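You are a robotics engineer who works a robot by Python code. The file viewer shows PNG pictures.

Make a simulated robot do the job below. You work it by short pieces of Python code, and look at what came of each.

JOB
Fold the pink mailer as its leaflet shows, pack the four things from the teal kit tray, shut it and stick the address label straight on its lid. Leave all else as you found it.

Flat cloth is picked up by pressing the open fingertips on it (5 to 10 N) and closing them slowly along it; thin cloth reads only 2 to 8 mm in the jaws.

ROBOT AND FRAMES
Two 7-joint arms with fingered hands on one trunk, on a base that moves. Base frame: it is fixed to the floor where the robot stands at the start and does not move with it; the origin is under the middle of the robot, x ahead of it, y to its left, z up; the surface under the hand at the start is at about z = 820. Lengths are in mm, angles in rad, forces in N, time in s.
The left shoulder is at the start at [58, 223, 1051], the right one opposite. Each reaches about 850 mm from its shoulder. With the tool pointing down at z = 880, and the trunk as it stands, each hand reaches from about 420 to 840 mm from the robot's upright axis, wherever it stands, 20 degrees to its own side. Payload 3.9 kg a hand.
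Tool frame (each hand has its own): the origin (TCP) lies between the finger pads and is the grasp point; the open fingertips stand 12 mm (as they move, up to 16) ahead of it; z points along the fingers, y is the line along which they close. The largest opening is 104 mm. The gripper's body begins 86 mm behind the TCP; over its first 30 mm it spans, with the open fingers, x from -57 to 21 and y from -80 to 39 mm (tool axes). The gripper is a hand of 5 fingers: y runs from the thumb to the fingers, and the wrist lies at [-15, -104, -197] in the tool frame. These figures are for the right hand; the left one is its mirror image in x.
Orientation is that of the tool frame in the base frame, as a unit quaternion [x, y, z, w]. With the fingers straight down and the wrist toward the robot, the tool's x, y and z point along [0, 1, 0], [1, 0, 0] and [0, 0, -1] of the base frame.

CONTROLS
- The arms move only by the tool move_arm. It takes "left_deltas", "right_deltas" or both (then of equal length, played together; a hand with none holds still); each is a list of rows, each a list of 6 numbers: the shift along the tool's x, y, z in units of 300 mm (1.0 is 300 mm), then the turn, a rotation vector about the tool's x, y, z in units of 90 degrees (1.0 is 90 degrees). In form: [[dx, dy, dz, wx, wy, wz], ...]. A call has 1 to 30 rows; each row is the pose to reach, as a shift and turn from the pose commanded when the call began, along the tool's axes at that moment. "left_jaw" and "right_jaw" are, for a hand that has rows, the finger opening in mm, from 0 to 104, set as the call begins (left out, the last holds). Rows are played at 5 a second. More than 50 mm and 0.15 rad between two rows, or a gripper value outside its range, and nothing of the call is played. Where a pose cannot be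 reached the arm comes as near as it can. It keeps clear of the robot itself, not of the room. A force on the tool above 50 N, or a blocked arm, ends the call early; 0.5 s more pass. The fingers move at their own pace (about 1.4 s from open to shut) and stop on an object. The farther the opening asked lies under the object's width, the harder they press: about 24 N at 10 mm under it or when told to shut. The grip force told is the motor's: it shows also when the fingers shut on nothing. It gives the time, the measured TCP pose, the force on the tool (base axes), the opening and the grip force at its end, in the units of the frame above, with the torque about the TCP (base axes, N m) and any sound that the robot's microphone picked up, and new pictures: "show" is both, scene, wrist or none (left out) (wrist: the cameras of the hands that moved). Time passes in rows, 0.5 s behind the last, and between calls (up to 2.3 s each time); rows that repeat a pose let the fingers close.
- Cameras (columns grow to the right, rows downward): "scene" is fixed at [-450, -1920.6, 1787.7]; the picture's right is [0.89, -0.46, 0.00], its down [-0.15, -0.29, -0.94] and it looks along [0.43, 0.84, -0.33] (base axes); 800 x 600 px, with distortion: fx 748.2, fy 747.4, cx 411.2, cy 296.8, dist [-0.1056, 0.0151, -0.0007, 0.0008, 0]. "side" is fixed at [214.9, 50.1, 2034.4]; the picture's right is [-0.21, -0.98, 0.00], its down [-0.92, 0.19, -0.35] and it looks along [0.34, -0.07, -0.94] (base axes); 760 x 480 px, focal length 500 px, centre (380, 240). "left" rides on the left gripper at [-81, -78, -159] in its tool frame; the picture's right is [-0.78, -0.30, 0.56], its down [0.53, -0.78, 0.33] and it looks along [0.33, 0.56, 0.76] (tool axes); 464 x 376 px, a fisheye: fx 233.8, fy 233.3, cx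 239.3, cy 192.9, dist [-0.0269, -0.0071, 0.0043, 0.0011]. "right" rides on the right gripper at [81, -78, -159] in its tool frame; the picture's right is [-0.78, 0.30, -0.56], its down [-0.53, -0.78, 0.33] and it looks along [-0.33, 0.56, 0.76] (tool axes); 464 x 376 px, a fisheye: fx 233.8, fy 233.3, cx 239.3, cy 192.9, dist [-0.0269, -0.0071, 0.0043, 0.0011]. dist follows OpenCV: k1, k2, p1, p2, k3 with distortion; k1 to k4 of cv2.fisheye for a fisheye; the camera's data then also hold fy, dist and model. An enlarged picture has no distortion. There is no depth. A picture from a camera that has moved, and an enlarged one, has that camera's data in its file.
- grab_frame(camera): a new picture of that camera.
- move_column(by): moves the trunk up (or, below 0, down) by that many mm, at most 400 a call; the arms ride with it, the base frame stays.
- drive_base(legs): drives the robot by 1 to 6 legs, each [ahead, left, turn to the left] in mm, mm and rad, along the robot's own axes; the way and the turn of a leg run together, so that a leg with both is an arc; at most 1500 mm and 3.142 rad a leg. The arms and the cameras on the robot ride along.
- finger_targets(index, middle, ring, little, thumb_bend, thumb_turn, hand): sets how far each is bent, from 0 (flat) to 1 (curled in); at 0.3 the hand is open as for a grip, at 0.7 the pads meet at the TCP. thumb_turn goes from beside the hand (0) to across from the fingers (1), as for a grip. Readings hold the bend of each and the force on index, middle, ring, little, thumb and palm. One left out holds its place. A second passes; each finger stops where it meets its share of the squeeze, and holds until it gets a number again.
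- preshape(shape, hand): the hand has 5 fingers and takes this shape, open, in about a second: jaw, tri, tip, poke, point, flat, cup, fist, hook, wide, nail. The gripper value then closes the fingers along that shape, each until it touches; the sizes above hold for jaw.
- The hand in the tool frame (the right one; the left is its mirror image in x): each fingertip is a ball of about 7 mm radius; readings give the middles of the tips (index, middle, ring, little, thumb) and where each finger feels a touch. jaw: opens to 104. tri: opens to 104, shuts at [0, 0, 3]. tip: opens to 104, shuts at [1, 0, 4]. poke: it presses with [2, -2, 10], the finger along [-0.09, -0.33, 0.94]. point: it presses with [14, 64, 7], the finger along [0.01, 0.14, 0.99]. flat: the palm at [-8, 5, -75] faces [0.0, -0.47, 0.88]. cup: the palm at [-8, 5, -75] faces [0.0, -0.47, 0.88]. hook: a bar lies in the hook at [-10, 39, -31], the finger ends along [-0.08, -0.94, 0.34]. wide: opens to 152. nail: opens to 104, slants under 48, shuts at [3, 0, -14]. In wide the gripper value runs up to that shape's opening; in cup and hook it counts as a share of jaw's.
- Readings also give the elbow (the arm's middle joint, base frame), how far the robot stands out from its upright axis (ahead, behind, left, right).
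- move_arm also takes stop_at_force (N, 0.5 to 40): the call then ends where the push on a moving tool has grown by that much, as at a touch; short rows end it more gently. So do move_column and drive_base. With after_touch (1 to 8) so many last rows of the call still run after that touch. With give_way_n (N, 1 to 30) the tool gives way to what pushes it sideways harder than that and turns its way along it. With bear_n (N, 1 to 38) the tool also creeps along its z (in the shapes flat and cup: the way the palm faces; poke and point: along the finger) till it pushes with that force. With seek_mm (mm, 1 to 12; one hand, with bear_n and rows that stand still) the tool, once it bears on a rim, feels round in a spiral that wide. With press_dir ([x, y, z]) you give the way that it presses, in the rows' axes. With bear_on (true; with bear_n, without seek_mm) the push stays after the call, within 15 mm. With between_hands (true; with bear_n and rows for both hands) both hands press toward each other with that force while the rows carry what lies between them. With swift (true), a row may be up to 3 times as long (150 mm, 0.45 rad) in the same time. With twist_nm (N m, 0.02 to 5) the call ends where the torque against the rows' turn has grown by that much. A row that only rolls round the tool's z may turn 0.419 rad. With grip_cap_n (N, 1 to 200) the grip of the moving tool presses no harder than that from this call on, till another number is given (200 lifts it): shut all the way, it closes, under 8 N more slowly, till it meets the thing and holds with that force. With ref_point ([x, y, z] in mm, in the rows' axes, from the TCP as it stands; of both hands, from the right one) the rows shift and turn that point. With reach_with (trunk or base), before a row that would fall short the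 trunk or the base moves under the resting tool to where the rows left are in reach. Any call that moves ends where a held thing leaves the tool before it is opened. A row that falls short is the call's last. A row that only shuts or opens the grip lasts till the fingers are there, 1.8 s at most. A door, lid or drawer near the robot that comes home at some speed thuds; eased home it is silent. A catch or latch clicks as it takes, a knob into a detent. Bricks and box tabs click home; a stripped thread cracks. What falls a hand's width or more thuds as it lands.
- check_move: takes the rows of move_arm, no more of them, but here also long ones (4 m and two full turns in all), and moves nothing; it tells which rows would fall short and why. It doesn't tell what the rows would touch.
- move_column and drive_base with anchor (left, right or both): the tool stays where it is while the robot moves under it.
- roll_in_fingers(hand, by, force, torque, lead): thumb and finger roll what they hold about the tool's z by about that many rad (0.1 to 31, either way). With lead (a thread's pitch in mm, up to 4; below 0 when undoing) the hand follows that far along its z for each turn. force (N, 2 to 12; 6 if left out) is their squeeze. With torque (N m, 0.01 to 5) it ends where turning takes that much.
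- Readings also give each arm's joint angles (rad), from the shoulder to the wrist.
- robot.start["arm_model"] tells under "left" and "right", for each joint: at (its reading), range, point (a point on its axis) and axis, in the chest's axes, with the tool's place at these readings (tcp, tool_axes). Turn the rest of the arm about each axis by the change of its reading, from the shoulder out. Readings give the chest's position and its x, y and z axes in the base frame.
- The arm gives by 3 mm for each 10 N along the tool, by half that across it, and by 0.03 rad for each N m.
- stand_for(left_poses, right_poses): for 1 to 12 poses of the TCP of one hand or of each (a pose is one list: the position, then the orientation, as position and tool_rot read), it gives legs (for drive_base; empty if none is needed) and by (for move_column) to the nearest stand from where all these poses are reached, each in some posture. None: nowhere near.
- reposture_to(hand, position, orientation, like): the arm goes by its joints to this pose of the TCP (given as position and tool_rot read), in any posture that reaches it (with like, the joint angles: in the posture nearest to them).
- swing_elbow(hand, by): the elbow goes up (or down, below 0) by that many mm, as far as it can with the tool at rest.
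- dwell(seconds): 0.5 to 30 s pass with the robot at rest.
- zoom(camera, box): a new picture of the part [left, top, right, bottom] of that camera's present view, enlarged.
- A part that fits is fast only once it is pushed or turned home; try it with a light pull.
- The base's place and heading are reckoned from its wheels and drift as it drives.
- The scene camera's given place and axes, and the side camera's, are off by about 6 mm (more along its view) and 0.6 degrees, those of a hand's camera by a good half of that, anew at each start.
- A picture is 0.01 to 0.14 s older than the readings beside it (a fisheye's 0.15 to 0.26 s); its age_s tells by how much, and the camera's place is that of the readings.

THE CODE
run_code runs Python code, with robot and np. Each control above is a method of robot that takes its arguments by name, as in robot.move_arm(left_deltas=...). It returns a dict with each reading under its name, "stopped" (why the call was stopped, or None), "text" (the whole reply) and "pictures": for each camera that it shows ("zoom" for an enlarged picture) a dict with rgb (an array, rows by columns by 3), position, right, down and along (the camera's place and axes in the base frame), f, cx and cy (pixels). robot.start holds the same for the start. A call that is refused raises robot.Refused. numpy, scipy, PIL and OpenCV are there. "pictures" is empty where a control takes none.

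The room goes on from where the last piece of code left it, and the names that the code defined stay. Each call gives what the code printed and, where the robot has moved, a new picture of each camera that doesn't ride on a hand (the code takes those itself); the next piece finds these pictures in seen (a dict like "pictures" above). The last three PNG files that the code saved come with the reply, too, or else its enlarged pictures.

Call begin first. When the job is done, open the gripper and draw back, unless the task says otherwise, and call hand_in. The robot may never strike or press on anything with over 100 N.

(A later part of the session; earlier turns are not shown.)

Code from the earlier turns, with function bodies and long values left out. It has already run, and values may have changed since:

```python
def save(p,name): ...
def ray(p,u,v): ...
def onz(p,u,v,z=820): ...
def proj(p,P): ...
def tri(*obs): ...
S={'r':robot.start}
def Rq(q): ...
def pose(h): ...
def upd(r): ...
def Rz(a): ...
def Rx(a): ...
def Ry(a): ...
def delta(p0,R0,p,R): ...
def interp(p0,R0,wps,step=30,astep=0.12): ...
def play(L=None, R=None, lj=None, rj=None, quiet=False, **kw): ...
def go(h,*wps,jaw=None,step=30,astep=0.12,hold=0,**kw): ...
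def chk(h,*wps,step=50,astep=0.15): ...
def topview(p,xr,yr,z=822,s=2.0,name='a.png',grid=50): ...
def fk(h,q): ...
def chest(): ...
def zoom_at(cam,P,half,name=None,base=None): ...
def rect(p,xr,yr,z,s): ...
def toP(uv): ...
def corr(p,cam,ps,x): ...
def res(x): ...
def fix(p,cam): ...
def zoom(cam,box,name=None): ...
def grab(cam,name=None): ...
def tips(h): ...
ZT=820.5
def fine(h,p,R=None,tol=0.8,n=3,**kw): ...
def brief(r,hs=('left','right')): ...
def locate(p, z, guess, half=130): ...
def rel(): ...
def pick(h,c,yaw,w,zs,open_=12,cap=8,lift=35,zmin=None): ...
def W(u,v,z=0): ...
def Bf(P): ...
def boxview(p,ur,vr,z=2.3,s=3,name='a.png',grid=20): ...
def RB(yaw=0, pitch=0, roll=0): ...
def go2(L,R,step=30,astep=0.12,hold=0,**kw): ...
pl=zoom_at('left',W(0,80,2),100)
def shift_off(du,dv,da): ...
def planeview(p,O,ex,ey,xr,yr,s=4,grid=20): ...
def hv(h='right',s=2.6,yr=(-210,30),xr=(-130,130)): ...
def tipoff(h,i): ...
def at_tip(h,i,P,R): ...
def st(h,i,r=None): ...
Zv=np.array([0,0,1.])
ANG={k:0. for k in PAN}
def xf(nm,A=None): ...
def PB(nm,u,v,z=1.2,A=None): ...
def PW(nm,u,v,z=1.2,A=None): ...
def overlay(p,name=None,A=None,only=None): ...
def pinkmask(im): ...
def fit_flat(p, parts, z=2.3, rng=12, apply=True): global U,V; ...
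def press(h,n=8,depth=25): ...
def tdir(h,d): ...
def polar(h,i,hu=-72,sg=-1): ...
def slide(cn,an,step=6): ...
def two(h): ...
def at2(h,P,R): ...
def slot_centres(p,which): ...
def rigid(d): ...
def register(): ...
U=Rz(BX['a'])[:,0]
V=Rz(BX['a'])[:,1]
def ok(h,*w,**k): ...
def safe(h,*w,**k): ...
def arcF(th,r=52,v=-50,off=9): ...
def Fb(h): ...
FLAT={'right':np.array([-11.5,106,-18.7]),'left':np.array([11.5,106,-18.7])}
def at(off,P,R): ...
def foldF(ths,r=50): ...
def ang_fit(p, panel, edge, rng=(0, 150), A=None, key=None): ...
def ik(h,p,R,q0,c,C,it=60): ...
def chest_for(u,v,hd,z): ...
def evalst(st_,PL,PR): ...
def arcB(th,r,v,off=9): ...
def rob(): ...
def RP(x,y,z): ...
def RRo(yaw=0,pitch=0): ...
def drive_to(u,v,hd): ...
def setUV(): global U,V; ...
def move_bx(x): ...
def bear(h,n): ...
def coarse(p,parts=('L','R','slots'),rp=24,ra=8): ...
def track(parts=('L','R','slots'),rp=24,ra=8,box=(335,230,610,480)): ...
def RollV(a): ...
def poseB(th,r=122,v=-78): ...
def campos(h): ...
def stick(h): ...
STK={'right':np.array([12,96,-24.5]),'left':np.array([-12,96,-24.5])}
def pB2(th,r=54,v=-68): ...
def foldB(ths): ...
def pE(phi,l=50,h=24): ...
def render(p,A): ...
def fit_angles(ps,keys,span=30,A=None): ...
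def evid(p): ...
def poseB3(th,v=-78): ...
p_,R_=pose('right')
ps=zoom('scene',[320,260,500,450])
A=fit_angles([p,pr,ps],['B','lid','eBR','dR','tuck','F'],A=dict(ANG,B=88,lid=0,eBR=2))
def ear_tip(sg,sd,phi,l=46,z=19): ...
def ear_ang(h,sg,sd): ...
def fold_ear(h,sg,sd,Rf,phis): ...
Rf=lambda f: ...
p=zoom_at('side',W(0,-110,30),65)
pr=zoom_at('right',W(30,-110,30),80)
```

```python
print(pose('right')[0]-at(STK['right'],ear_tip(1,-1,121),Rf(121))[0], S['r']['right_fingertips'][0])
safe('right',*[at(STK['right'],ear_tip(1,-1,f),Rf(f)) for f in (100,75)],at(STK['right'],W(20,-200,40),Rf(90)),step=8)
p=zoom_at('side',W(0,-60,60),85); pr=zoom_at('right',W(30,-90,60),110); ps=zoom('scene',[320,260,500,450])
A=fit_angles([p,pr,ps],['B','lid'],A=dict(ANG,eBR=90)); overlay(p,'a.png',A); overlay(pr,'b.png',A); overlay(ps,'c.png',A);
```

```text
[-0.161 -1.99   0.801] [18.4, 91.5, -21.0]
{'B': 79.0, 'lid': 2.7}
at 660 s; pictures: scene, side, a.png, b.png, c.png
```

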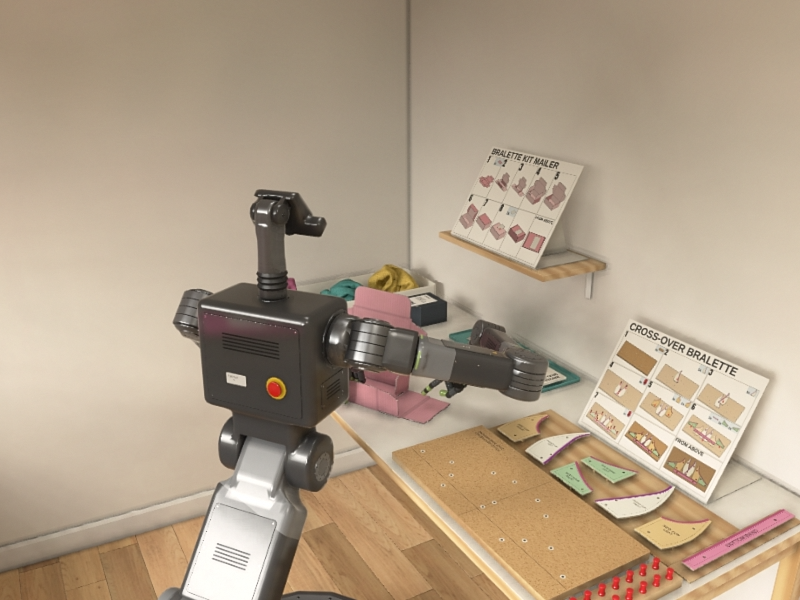

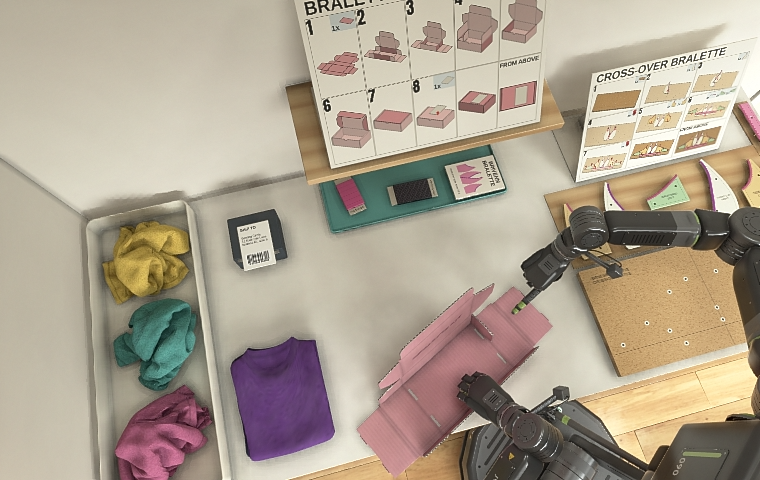

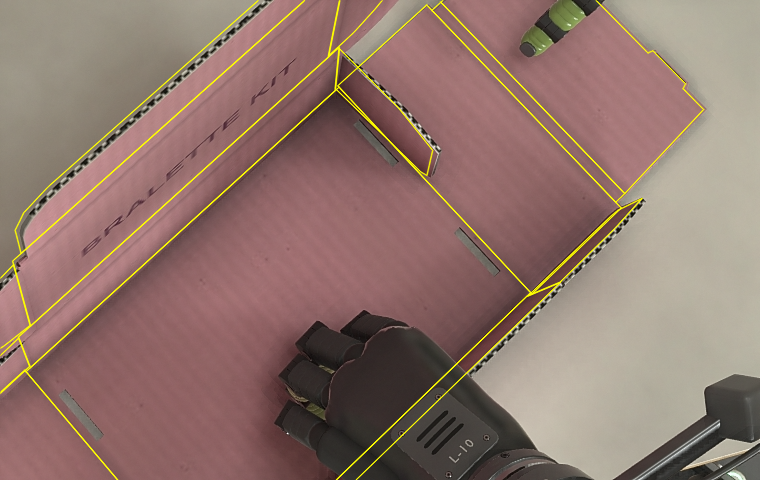

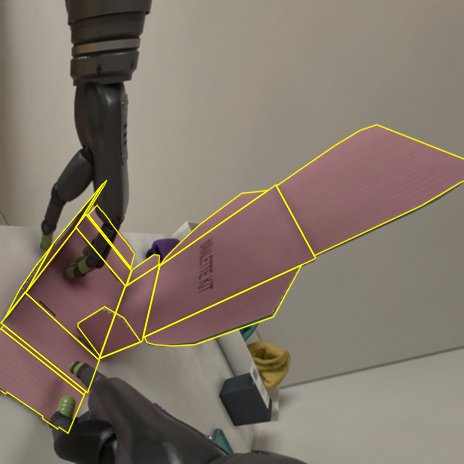

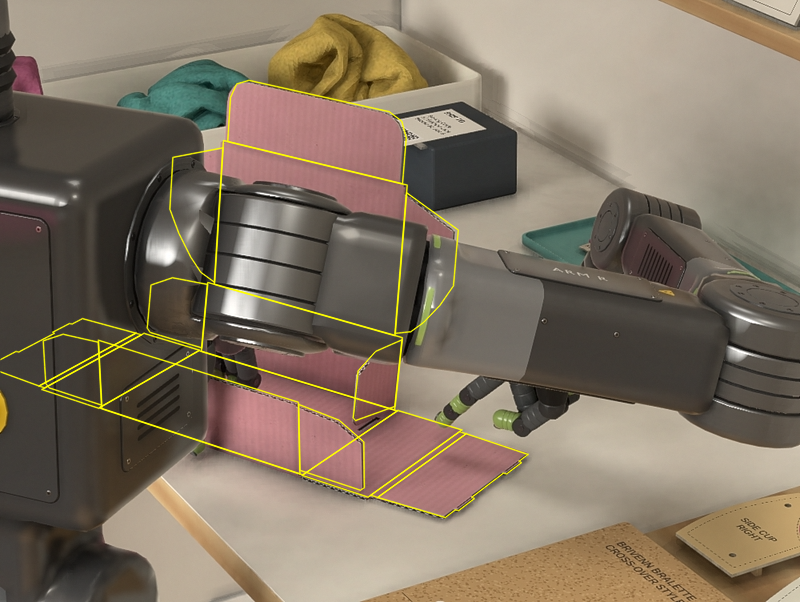

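```python
ANG.update(B=80,lid=2,eBR=86)
Rf=lambda f: RB(np.interp(f,[0,60,120],[72,80,80]),-8)
way=[at(STK['right'],W(-20,-225,50),Rf(0)),at(STK['right'],W(-102,-215,40),Rf(0)),at(STK['right'],ear_tip(-1,-1,-12),Rf(0))]
ok('right',*way,*[at(STK['right'],ear_tip(-1,-1,f),Rf(f)) for f in (30,60,90,120)])
safe('right',*way,step=15)
fold_ear('right',-1,-1,Rf,(10,30,50,70,90,105,115,122))
p=zoom_at('side',W(0,-110,30),65); overlay(p,'a.png',dict(ANG,eFR=122))
safe('right',*[at(STK['right'],ear_tip(-1,-1,f),Rf(f)) for f in (100,75)],at(STK['right'],W(-30,-200,50),Rf(90)),step=8)
p=zoom_at('side',W(0,-60,60),85); pr=zoom_at('right',W(0,-90,50),110)
overlay(p,'b.png',dict(ANG,eFR=86)); overlay(pr,'c.png',dict(ANG,eFR=86));
```

```text
10 12 right tip [ -72.8 -150.8   23.2] F [-0.7  0.   0.3] ff [1.1, 0.0, 0.0, 0.0, 0.1, 0.0] 
30 33 right tip [ -59.6 -146.6   27.4] F [-0.6 -0.6  0.1] ff [1.2, 0.0, 0.0, 0.0, 0.0, 0.0] 
50 47 right tip [ -51.  -143.    20.7] F [-0.2 -0.7 -0.3] ff [1.2, 0.0, 0.1, 0.0, 0.0, 0.0] 
70 73 right tip [ -31.5 -133.1   20.5] F [-0.1 -0.7 -0.2] ff [1.0, 0.0, 0.0, 0.1, 0.1, 0.0] 
90 98 right tip [ -22.1 -113.2   27.7] F [-0.2 -0.9 -0.3] ff [1.0, 0.0, 0.0, 0.0, 0.1, 0.0] 
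105 101 right tip [ -20.9 -110.1   15.4] F [ 0.2 -0.4  0.1] ff [0.5, 0.0, 0.1, 0.0, 0.0, 0.1] 
115 111 right tip [ -25.4 -102.6   17.6] F [ 0.1 -0.5 -0.1] ff [0.7, 0.0, 0.0, 0.1, 0.0, 0.1] 
122 122 right tip [-20.3 -89.   28. ] F [ 0.5 -0.5 -0.2] ff [0.6, 0.1, 0.0, 0.0, 0.0, 0.0]
at 687 s; pictures: scene, side, a.png, b.png, c.png
```

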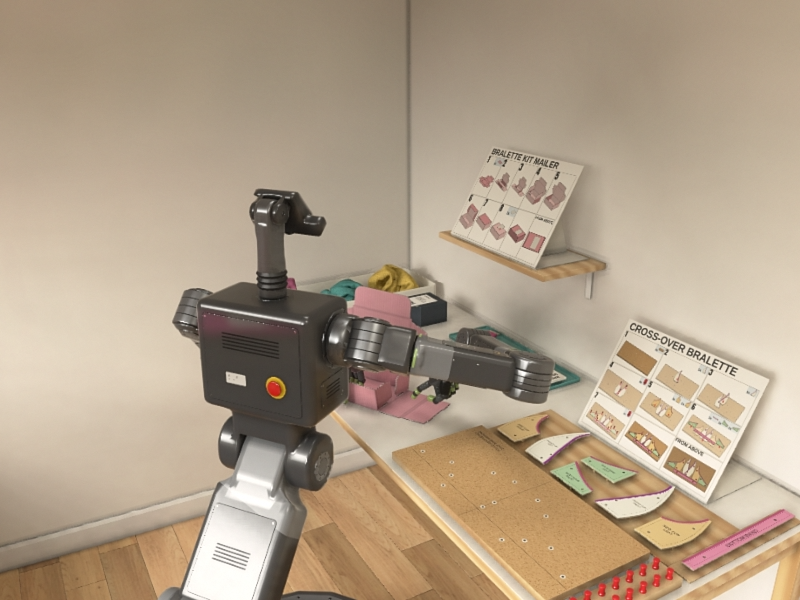

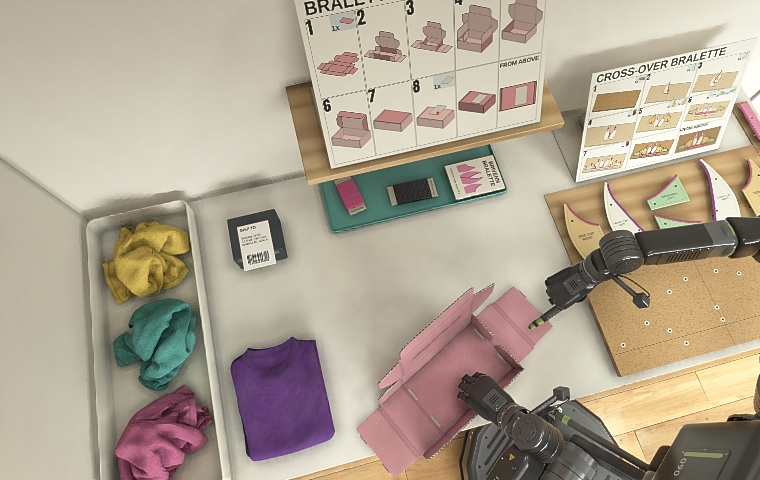

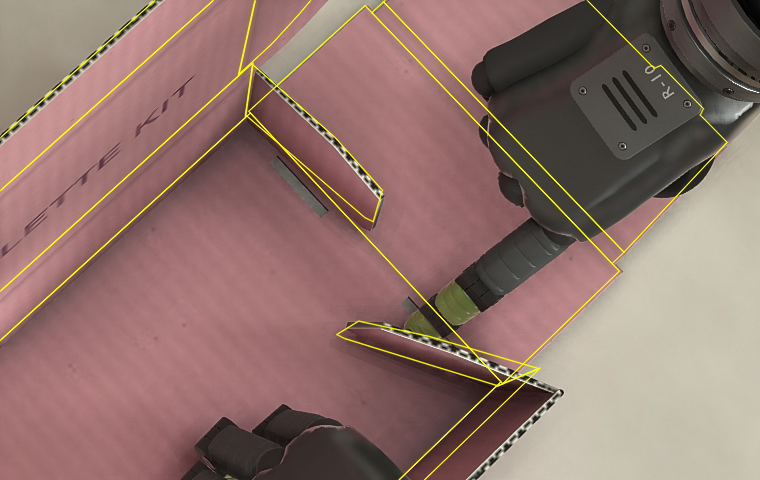

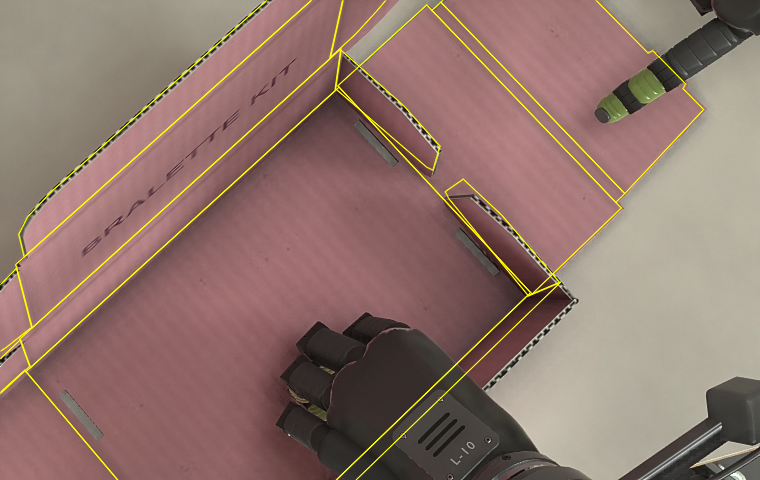

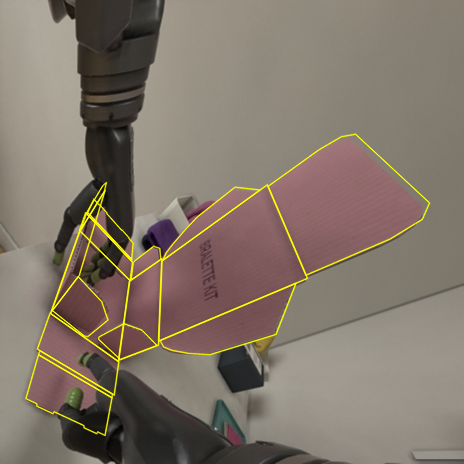

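```python
ANG.update(F=79,eFR=88)
safe('left',pose('left')[0]+Zv*10-U*3,step=4); safe('left',(W(-74,-15,110),RB(0)),step=10)
safe('left',(W(-90,170,130),RB(-40,0)))
stick('left')
safe('right',at(STK['right'],W(-40,-200,120),RB(70,-8)))
upd(robot.preshape(shape='jaw',hand='right'))
RR=RB(0,-2)
safe('right',(W(-80,-130,135),RB(40,0)),(W(-72,0,115),RR),jaw=40,hold=2)
p=track(rp=8,ra=3)
safe('right',(W(-70,0,26),RR),step=10,hold=1); print(np.round(Bf(tips('right')),1).tolist()); press('right',18)
overlay(zoom_at('left',W(0,80,50),120),'c.png');
```

```text
[[-12.0, 95.5, -25.9], [9.9, -6.7, -57.9], [25.3, -8.4, -62.0], [40.7, -10.8, -67.5], [-12.2, 35.9, -34.1]] [0.0, 1.0, 1.0, 1.0, 1.0, 0.93]
coarse [0. 0. 0.] 0.057
fit shift [-0.27 -0.07 -0.02] n 70 med res 0.2 -> {'c': array([ 277.765, -147.766,  820.5  ]), 'a': np.float64(30.160642310618083)}
[[-43.6, 6.5, 23.3], [-43.0, -11.4, 22.5], [-42.4, -26.7, 26.7], [-40.4, -41.8, 37.4], [-97.3, 0.3, 25.6]]
right p [ 216.2 -182.3  835. ] q [ 0.501  0.865 -0.003 -0.007] F [ 0.8 -1.2 16.1] w 39.8 g 0.1 ff [12.8, 6.0, 0.1, 0.0, 0.0, 0.0]
tips [[-44.4, 6.5, 10.0], [-43.2, -10.7, 10.4], [-42.7, -26.1, 14.4], [-41.0, -41.3, 25.0], [-97.6, 0.9, 12.2]]
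at 714 s; pictures: scene, side, c.png
```

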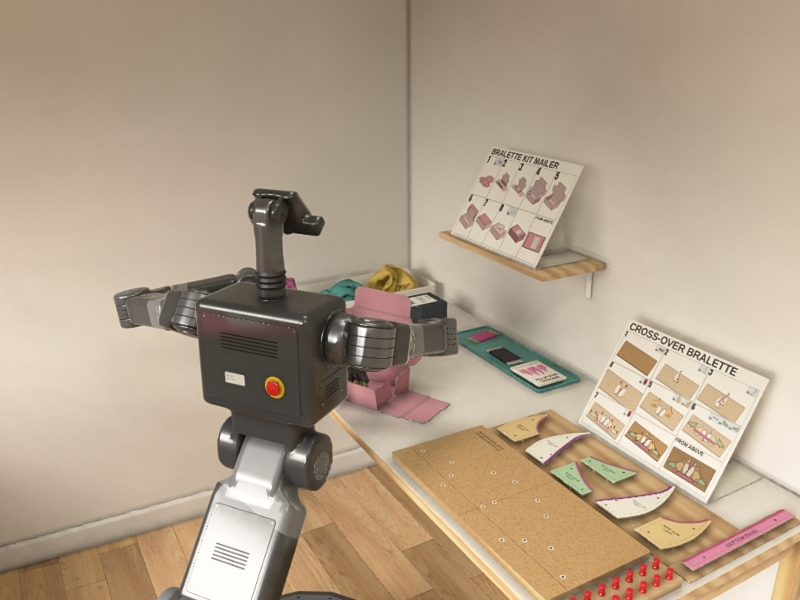

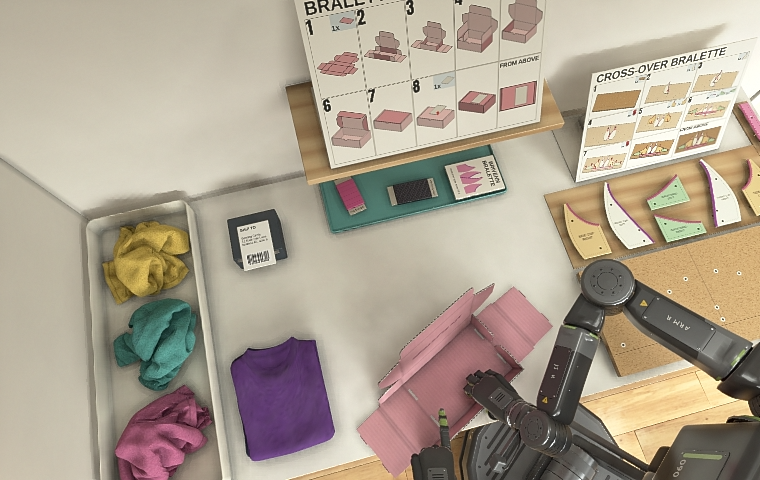

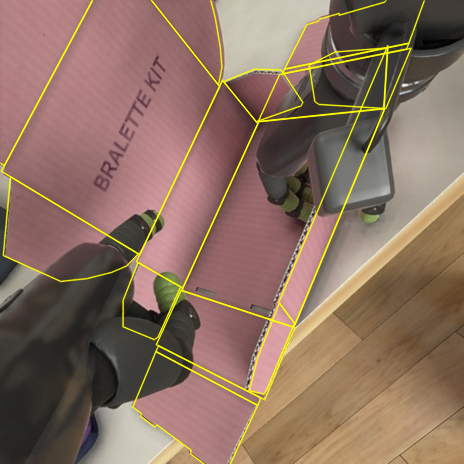

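```python
Rf=lambda f: RB(np.interp(f,[0,100],[-95,-80]),-8)
way=[at(STK['left'],W(0,215,110),RB(-75,-8)),at(STK['left'],W(105,205,65),Rf(0)),at(STK['left'],ear_tip(1,1,-20,z=30),Rf(0)),at(STK['left'],ear_tip(1,1,-16),Rf(0))]
ok('left',*way,*[at(STK['left'],ear_tip(1,1,f),Rf(f)) for f in (30,60,90,120)])
safe('left',*way,step=15)
fold_ear('left',1,1,Rf,(10,30,50,70,90,105,115,121))
p=zoom_at('side',W(0,110,30),65); overlay(p,'a.png',dict(ANG,eBL=121))
safe('left',*[at(STK['left'],ear_tip(1,1,f),Rf(f)) for f in (100,75)],at(STK['left'],W(15,200,45),Rf(90)),step=8)
p=zoom_at('side',W(0,60,60),85); pl=zoom_at('left',W(0,90,50),110)
overlay(p,'b.png',dict(ANG,eBL=86)); overlay(pl,'c.png',dict(ANG,eBL=86));
```

```text
Traceback (most recent call last):
  File "code88", line 3, in <module>
    ok('left',*way,*[at(STK['left'],ear_tip(1,1,f),Rf(f)) for f in (30,60,90,120)])
    ~~^^^^^^^^^^^^^^^^^^^^^^^^^^^^^^^^^^^^^^^^^^^^^^^^^^^^^^^^^^^^^^^^^^^^^^^^^^^^^
  File "code52", line 7, in ok
    if not t.startswith('every'): raise RuntimeError(t)
                                  ^^^^^^^^^^^^^^^^^^^^^
RuntimeError: left hand would fall short: row 8, 9 (row 8: the arm is stretched; short by 23.0 mm and 0.052 rad; another posture of the arm reaches the last pose; with reach_with the robot looks for a place from which the rows are in reach)
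at 714 s; pictures: scene, side
```

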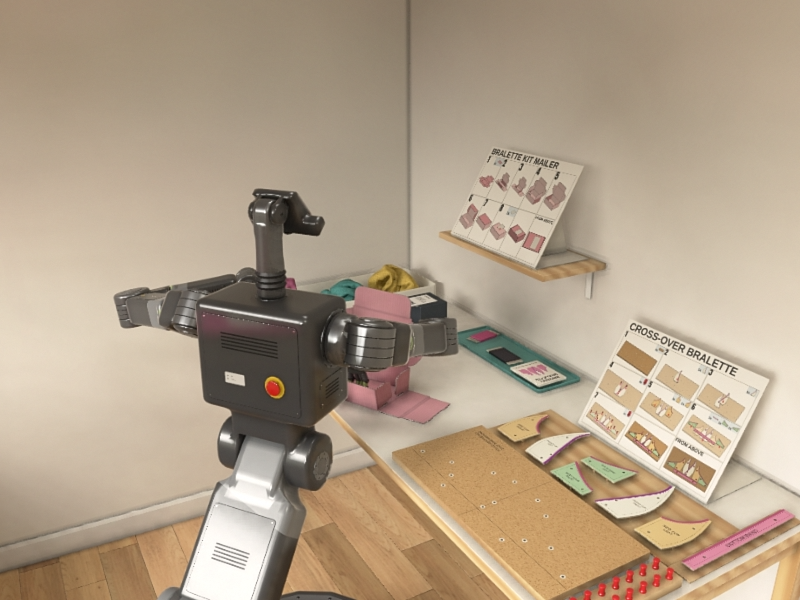

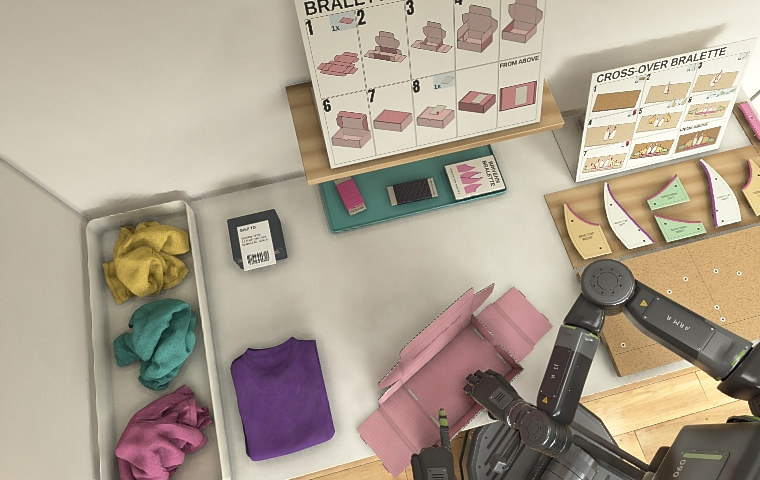

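```python
Rf=lambda f: RB(np.interp(f,[0,100],[-80,-78]),-8)
way=[at(STK['left'],W(0,210,110),RB(-70,-8)),at(STK['left'],W(98,196,50),RB(-74,-8)),at(STK['left'],ear_tip(1,1,-20,z=28),Rf(0)),at(STK['left'],ear_tip(1,1,-16),Rf(0))]
ok('left',*way,*[at(STK['left'],ear_tip(1,1,f),Rf(f)) for f in (30,60,90,120)])
safe('left',*way,step=15)
fold_ear('left',1,1,Rf,(10,30,50,70,90,105,115,121))
p=zoom_at('side',W(0,110,30),65); overlay(p,'a.png',dict(ANG,eBL=121))
safe('left',*[at(STK['left'],ear_tip(1,1,f),Rf(f)) for f in (100,75)],at(STK['left'],W(15,200,45),Rf(90)),step=8)
p=zoom_at('side',W(0,60,60),85); pl=zoom_at('left',W(0,90,50),110)
overlay(p,'b.png',dict(ANG,eBL=86)); overlay(pl,'c.png',dict(ANG,eBL=86));
```

```text
10 11 left tip [ 72.1 156.2  17. ] F [0.6 0.  0.2] ff [0.8, 0.0, 0.1, 0.0, 0.0, 0.0] 
30 24 left tip [ 62.4 154.4  20. ] F [0.6 0.4 0.2] ff [0.8, 0.0, 0.0, 0.1, 0.1, 0.0] 
50 45 left tip [ 50.2 145.1  25.4] F [ 0.6  0.7 -0.1] ff [0.7, 0.0, 0.0, 0.1, 0.0, 0.0] 
70 70 left tip [ 30.  135.7  19. ] F [ 0.6  0.7 -0. ] ff [0.4, 0.1, 0.0, 0.0, 0.0, 0.1] 
90 85 left tip [ 15.4 125.5  14. ] F [0.3 0.6 0.1] ff [0.5, 0.0, 0.0, 0.1, 0.0, 0.1] 
105 115 left tip [ 28.2 100.3  24.1] F [-0.4  0.5 -0. ] ff [0.7, 0.0, 0.1, 0.0, 0.0, 0.0] 
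115 110 left tip [ 20.  101.8  16. ] F [-0.1  0.8  0.1] ff [0.6, 0.0, 0.0, 0.0, 0.0, 0.0] 
121 120 left tip [30.8 98.  20.4] F [-0.2  0.5 -0.1] ff [0.6, 0.0, 0.0, 0.1, 0.0, 0.0]
at 741 s; pictures: scene, side, a.png, b.png, c.png
```

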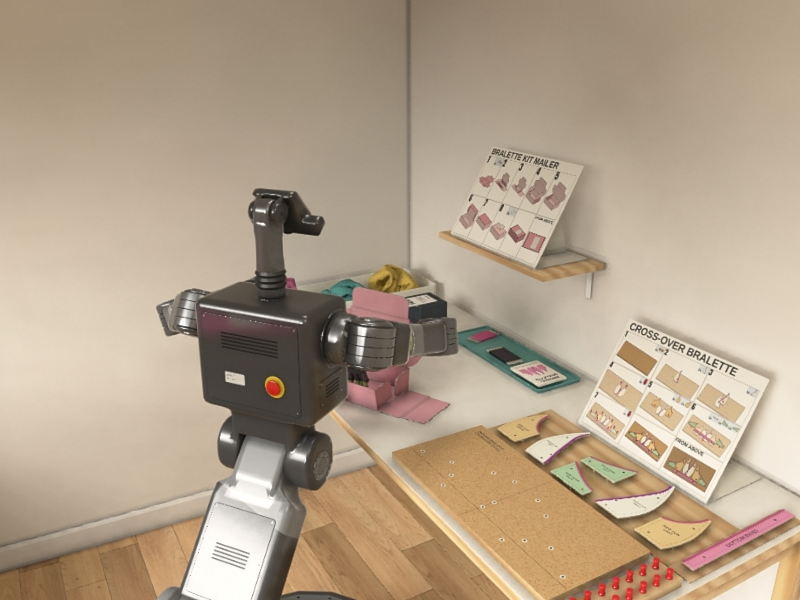

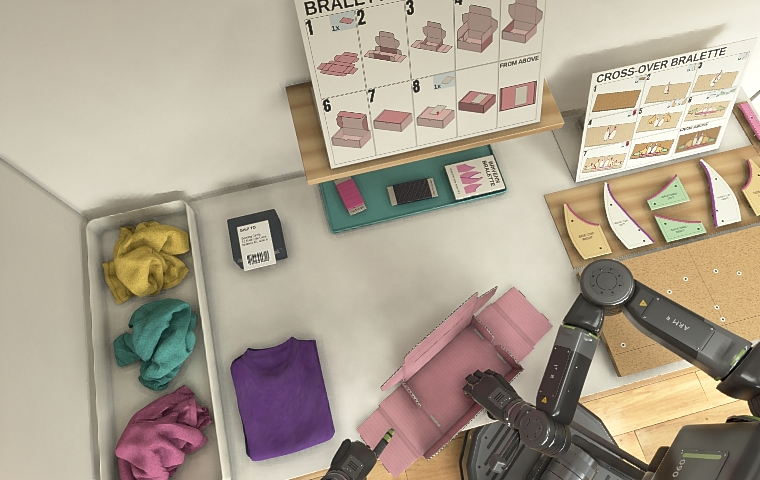

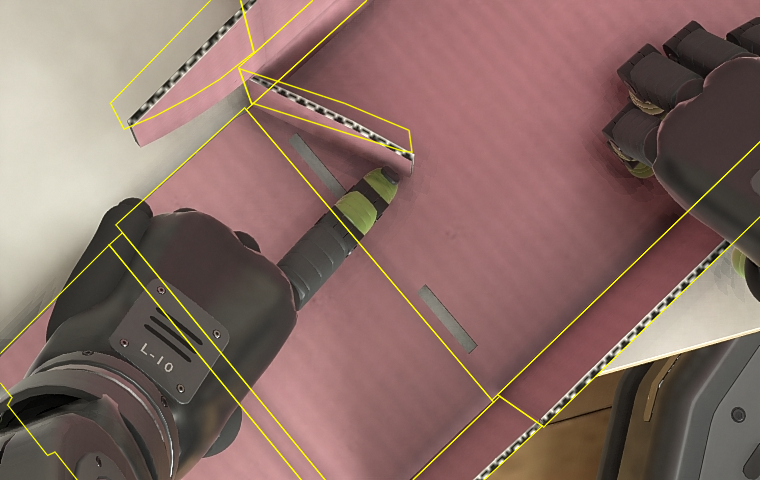

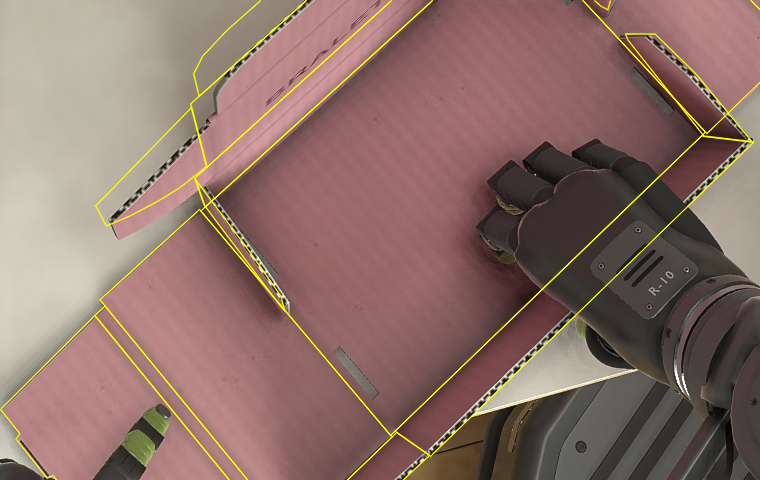

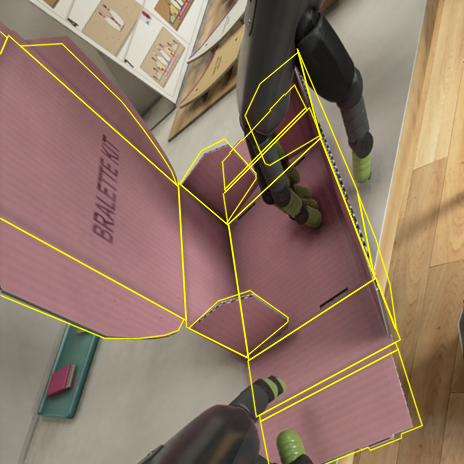

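```python
ANG.update(B=84,eBL=87)
Rf=lambda f: RB(np.interp(f,[0,60,120],[-70,-78,-78]),-8)
way=[at(STK['left'],W(-20,225,50),Rf(0)),at(STK['left'],W(-105,215,40),Rf(0)),at(STK['left'],ear_tip(-1,1,-16),Rf(0))]
ok('left',*way,*[at(STK['left'],ear_tip(-1,1,f),Rf(f)) for f in (30,60,90,120)])
safe('left',*way,step=15)
fold_ear('left',-1,1,Rf,(10,30,50,70,90,105,115,121))
safe('left',*[at(STK['left'],ear_tip(-1,1,f),Rf(f)) for f in (100,75)],at(STK['left'],W(-30,200,50),Rf(90)),step=8)
p=zoom_at('side',W(0,0,60),100); pl=zoom_at('left',W(0,90,50),110)
overlay(p,'b.png',dict(ANG,eFL=86)); overlay(pl,'c.png',dict(ANG,eFL=86));
```

```text
10 11 left tip [-72.  158.1  19.9] F [-0.7 -0.6  0.2] ff [0.7, 0.0, 0.1, 0.0, 0.0, 0.0] 
30 41 left tip [-49.9 150.1  25.6] F [-1.1  0.8 -0.5] ff [1.3, 0.0, 0.0, 0.0, 0.0, 0.0] 
50 46 left tip [-39.1 155.6  13.5] F [-0.2  0.5  0.3] ff [0.6, 0.0, 0.1, 0.0, 0.1, 0.0] 
70 61 left tip [-38.4 139.8  15. ] F [-0.   0.9 -0.1] ff [0.5, 0.1, 0.1, 0.0, 0.0, 0.1] 
90 99 left tip [-17.3 111.6  27.8] F [ 0.1  1.  -0.3] ff [0.8, 0.0, 0.0, 0.0, 0.0, 0.1] 
105 112 left tip [-26.7 102.2  22.7] F [0.4 0.6 0.2] ff [1.1, 0.0, 0.1, 0.0, 0.1, 0.1] 
115 104 left tip [-28.9 109.3  14.6] F [0.5 0.8 0.3] ff [0.5, 0.0, 0.1, 0.0, 0.1, 0.1] 
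121 119 left tip [-20.1  92.   22.4] F [0.5 0.5 0. ] ff [0.7, 0.1, 0.1, 0.1, 0.1, 0.1]
at 766 s; pictures: scene, side, b.png, c.png
```

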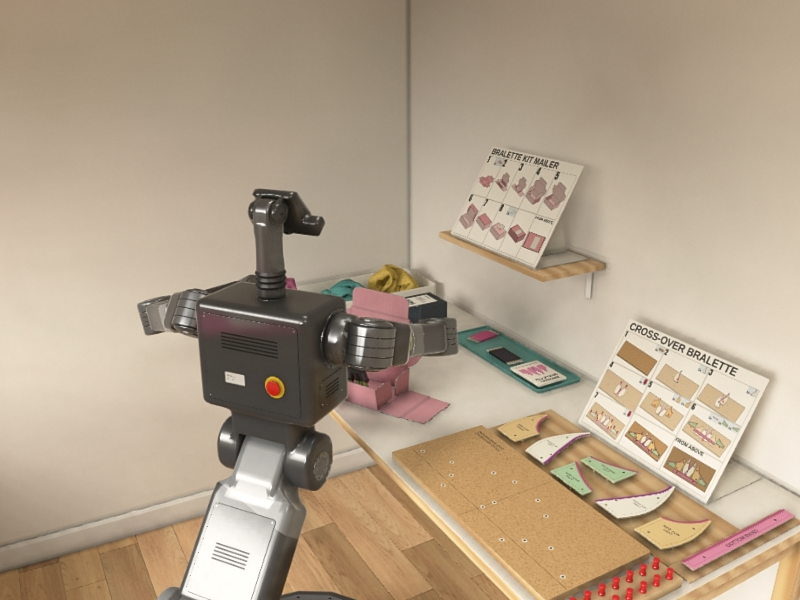

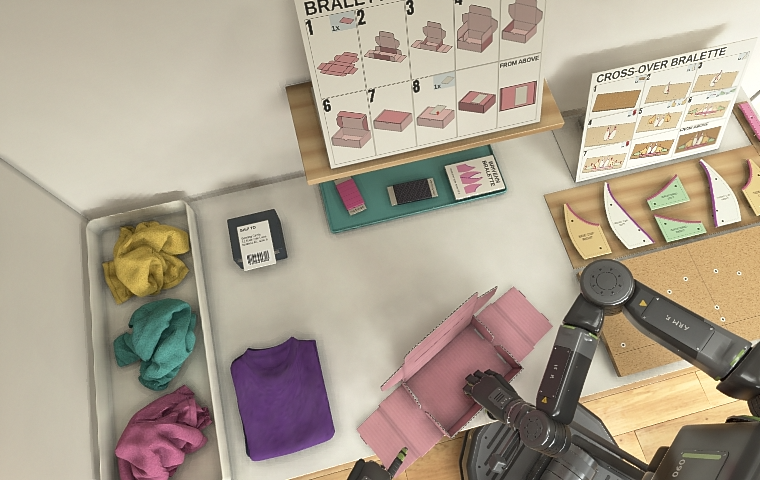

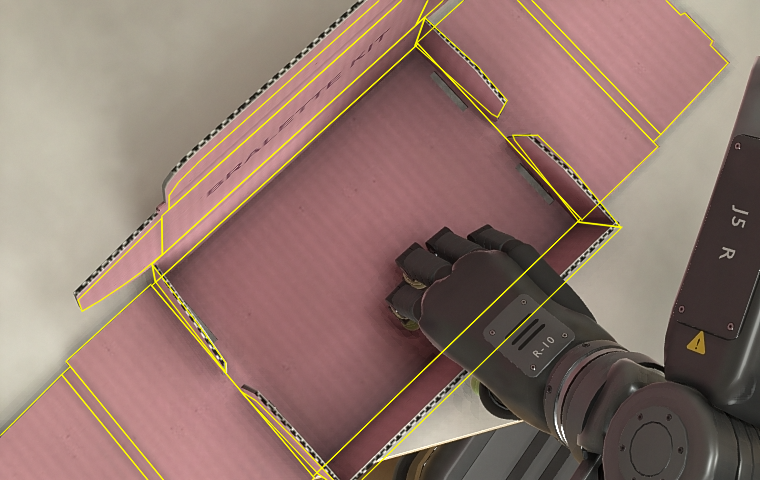

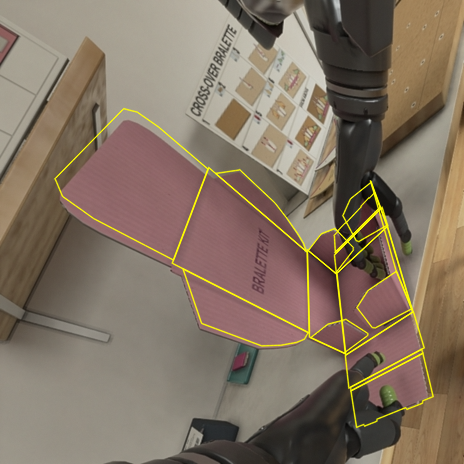

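```python
ANG.update(B=82,eFL=86)
Rn=RB(-45,0)
safe('left',at(STK['left'],W(-90,200,55),RB(-65,-5)),at(STK['left'],W(-125,130,52),Rn),at(STK['left'],W(-100,85,50),Rn),step=15)
r=safe('left',at(STK['left'],W(-78,85,50),Rn),step=2,stop_at_force=3); st('left',0)
safe('left',at(STK['left'],W(-125,120,52),Rn),step=6)
p=zoom('side',(335,230,610,480)); 
e=[Bf(onz(grab('side'),*q,ZT)) for q in [(335,465.5),(600,388)]]; print('table edge pts',e)
pl=zoom_at('left',W(-40,80,40),100); A=fit_angles([p,pl],['F'],span=12); ANG.update(A); overlay(pl,'a.png'); overlay(p,'b.png');
```

```text
left tip [-76.6  84.8  53.5] F [-1.4  1.4 -1.3] ff [1.8, 0.1, 0.0, 0.0, 0.0, 0.0] 
table edge pts [array([ 38.958, 338.232,   0.   ]), array([-236.097, -232.312,    0.   ])]
{'F': 91.0}
at 775 s; pictures: scene, side, a.png, b.png
```

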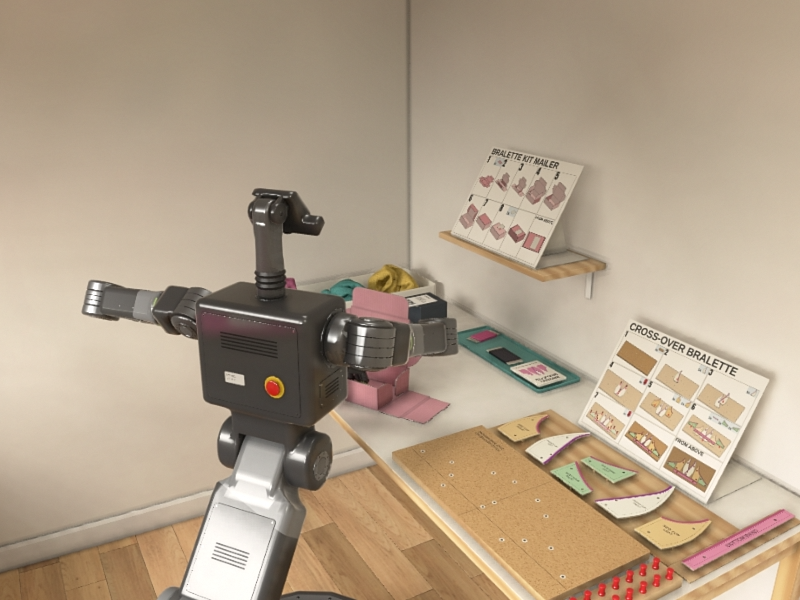

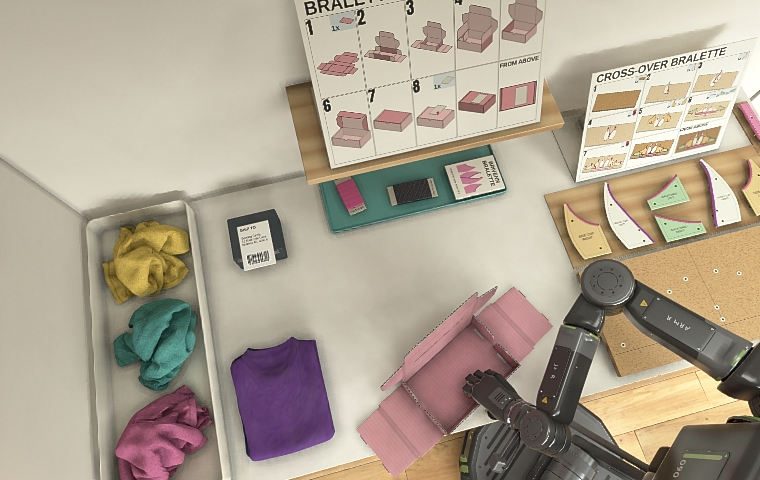

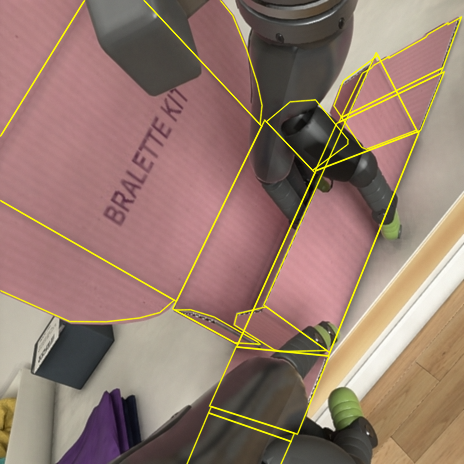

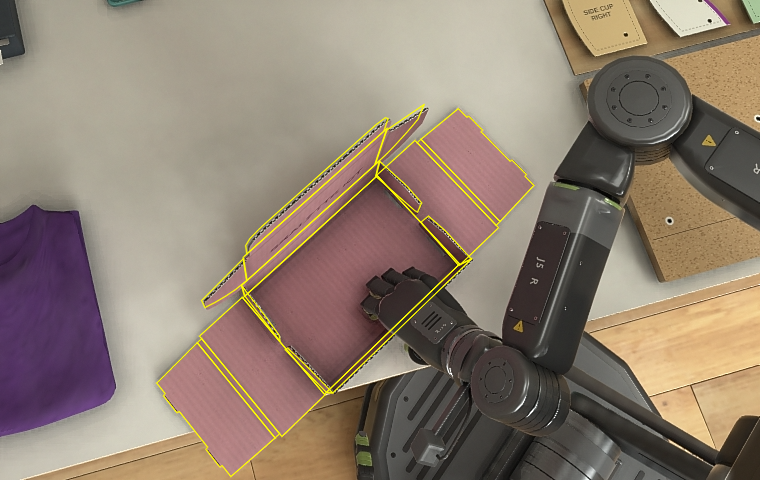

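```python
import time
p=zoom_at('side',W(0,0,30),300,'a.png')
overlay(p,'a.png')
p=grab('left','b.png'); p=grab('right','c.png')
```

```text
at 775 s; pictures: a.png, b.png, c.png
```

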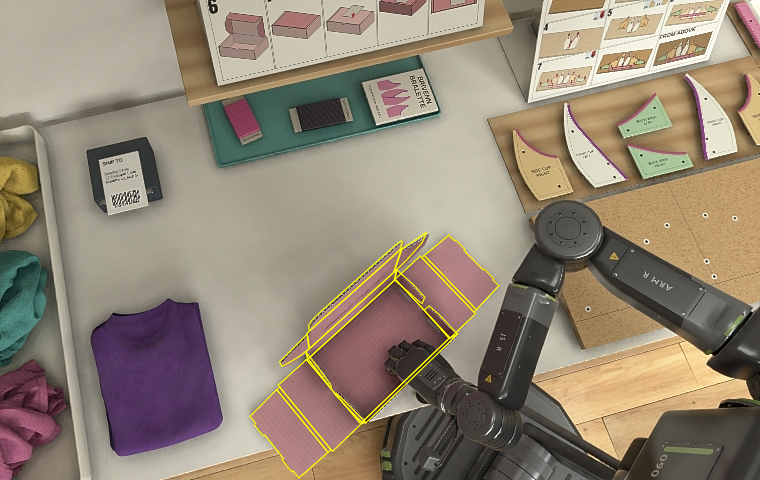

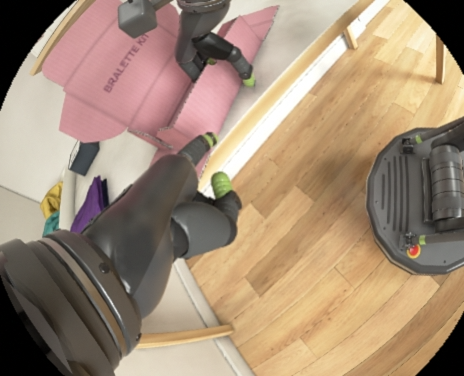

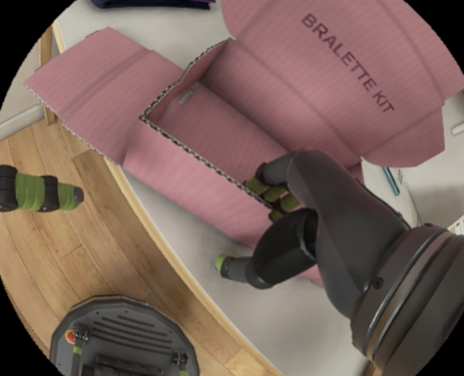

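```python
R60=RB(-60,0)
wp=[at(STK['left'],W(-140,200,55),RB(-50,0)),at(STK['left'],W(-85,290,40),R60),at(STK['left'],W(-75,290,-25),R60)]
safe('left',*wp); st('left',0)
def sideL(th,r,u=-50,off=9,sg=1):
    t=np.radians(th); return W(u,sg*(114+r*np.cos(t)+off*np.sin(t)),1.2+r*np.sin(t)-off*np.cos(t))
wp=[at(STK['left'],W(-52,232,-24),R60)]+[at(STK['left'],sideL(th,r),RB(y,0)) for th,r,y in ((0,116,-60),(20,108,-65),(45,95,-72),(60,75,-76),(75,55,-80),(91,52,-80))]
chk('left',*wp)
grab('left','a.png'); zoom_at('side',W(-40,200,0),110,'b.png'); grab('scene','c.png')
```

```text
left tip [-77.6 291.5 -25.2] F [ 0.  -1.2  0.6] ff [0.0, 0.0, 0.0, 0.0, 0.0, 0.0] 
8 rows: every row is in reach
left fingertips at the last pose, as now bent (base frame): [[176.0, -68.0, 874.0], [126.0, 26.0, 907.0], [136.0, 37.0, 911.0], [147.0, 49.0, 916.0], [137.0, -21.0, 883.0]]
at 779 s; pictures: scene, side, a.png, b.png, c.png
```

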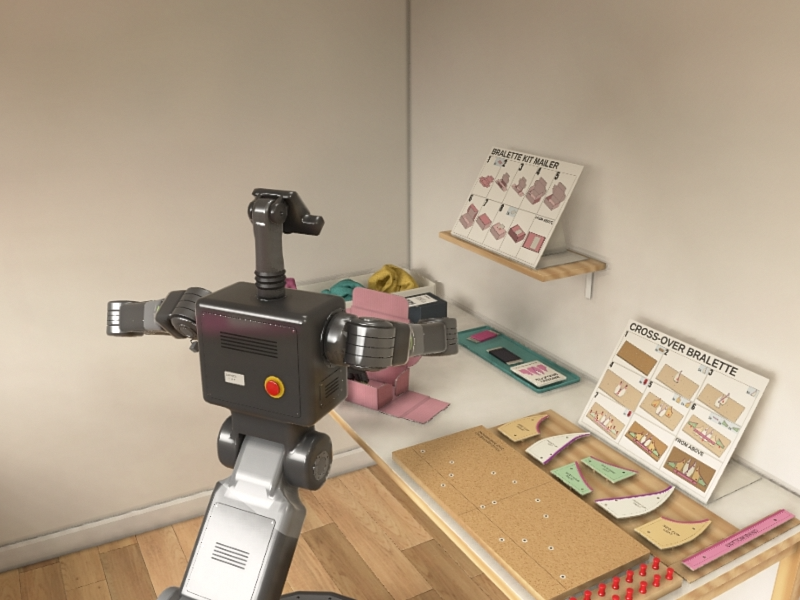

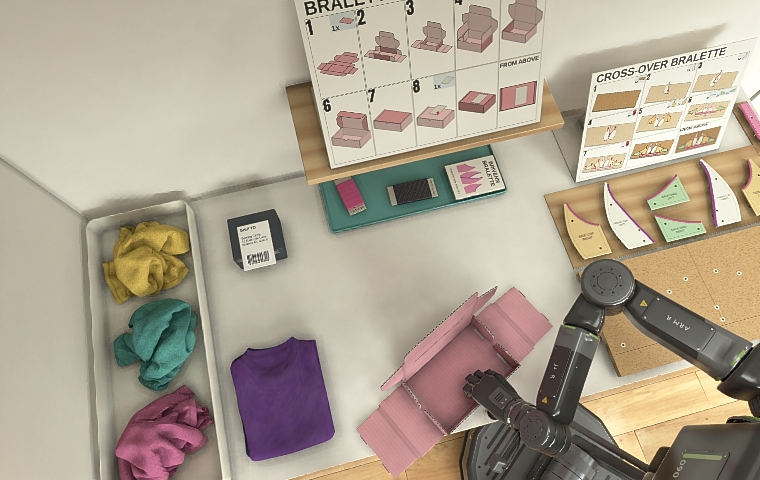

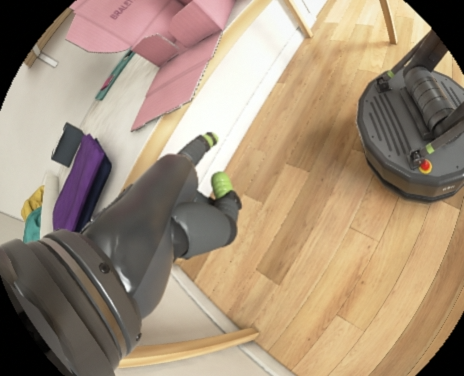

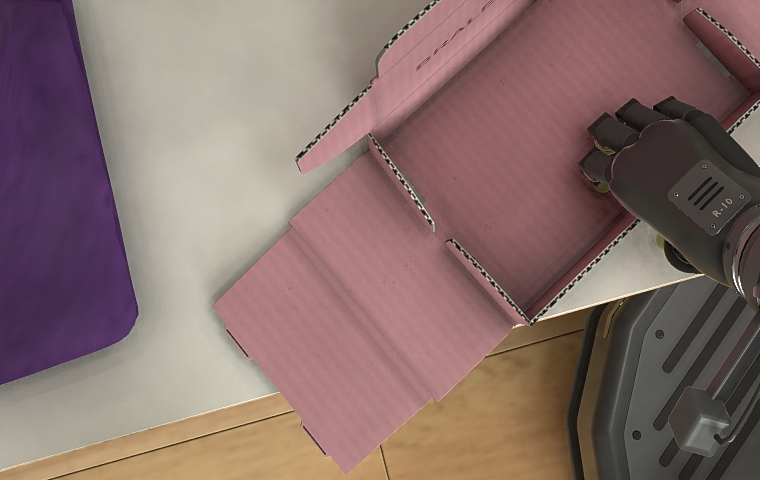

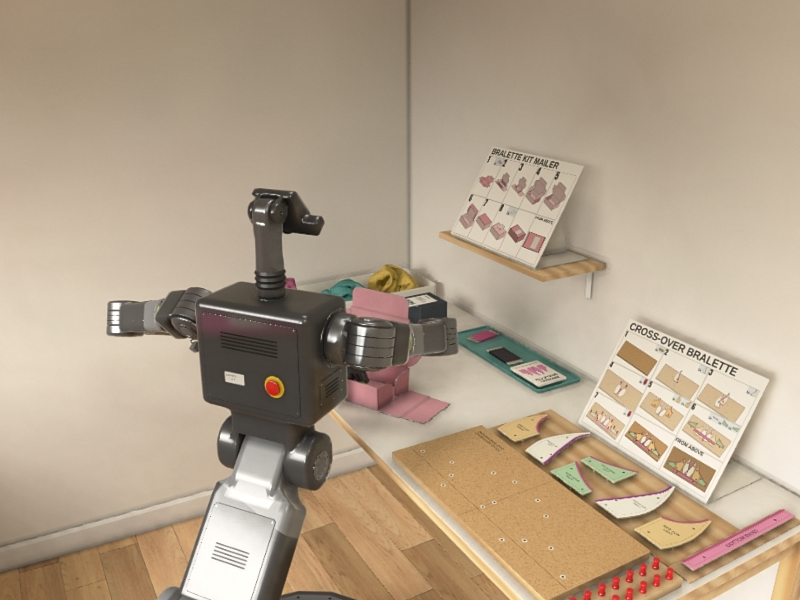

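```python
r=safe('left',at(STK['left'],W(-56,260,-26),R60),at(STK['left'],W(-52,232,-24),R60),step=10,stop_at_force=3); st('left',0)
for th,rr,y in ((0,116,-60),(10,112,-62),(20,108,-65),(32,102,-68),(45,95,-72)):
    r=safe('left',at(STK['left'],sideL(th,rr),RB(y,0)),step=8); st('left',0)
print(Fb('right'))
grab('right','a.png'); zoom_at('side',W(0,100,40),110,'b.png')
```

```text
left tip [-49.  231.1 -21.4] F [ 0.   0.4 -1.2] ff [0.7, 0.1, 0.0, 0.0, 0.1, 0.1] 
left tip [-44.9 226.1  -2.9] F [ 0.6 -1.  -0.3] ff [0.3, 0.0, 0.0, 0.0, 0.0, 0.0] 
left tip [-46.6 232.1   6.2] F [-0.1 -0.5 -0.1] ff [0.6, 0.1, 0.0, 0.0, 0.0, 0.0] 
left tip [-56.4 218.5  26.4] F [-0.5  0.3 -1.4] ff [1.3, 0.0, 0.0, 0.0, 0.1, 0.0] 
left tip [-53.9 198.1  53.3] F [-1.1  0.7 -1.3] ff [1.2, 0.1, 0.1, 0.0, 0.0, 0.0] 
left tip [-49.9 196.   56.2] F [-0.3  1.5 -0.6] ff [0.8, 0.1, 0.0, 0.0, 0.0, 0.0] 
[ 0.432 -0.251 18.9  ]
at 789 s; pictures: scene, side, a.png, b.png
```

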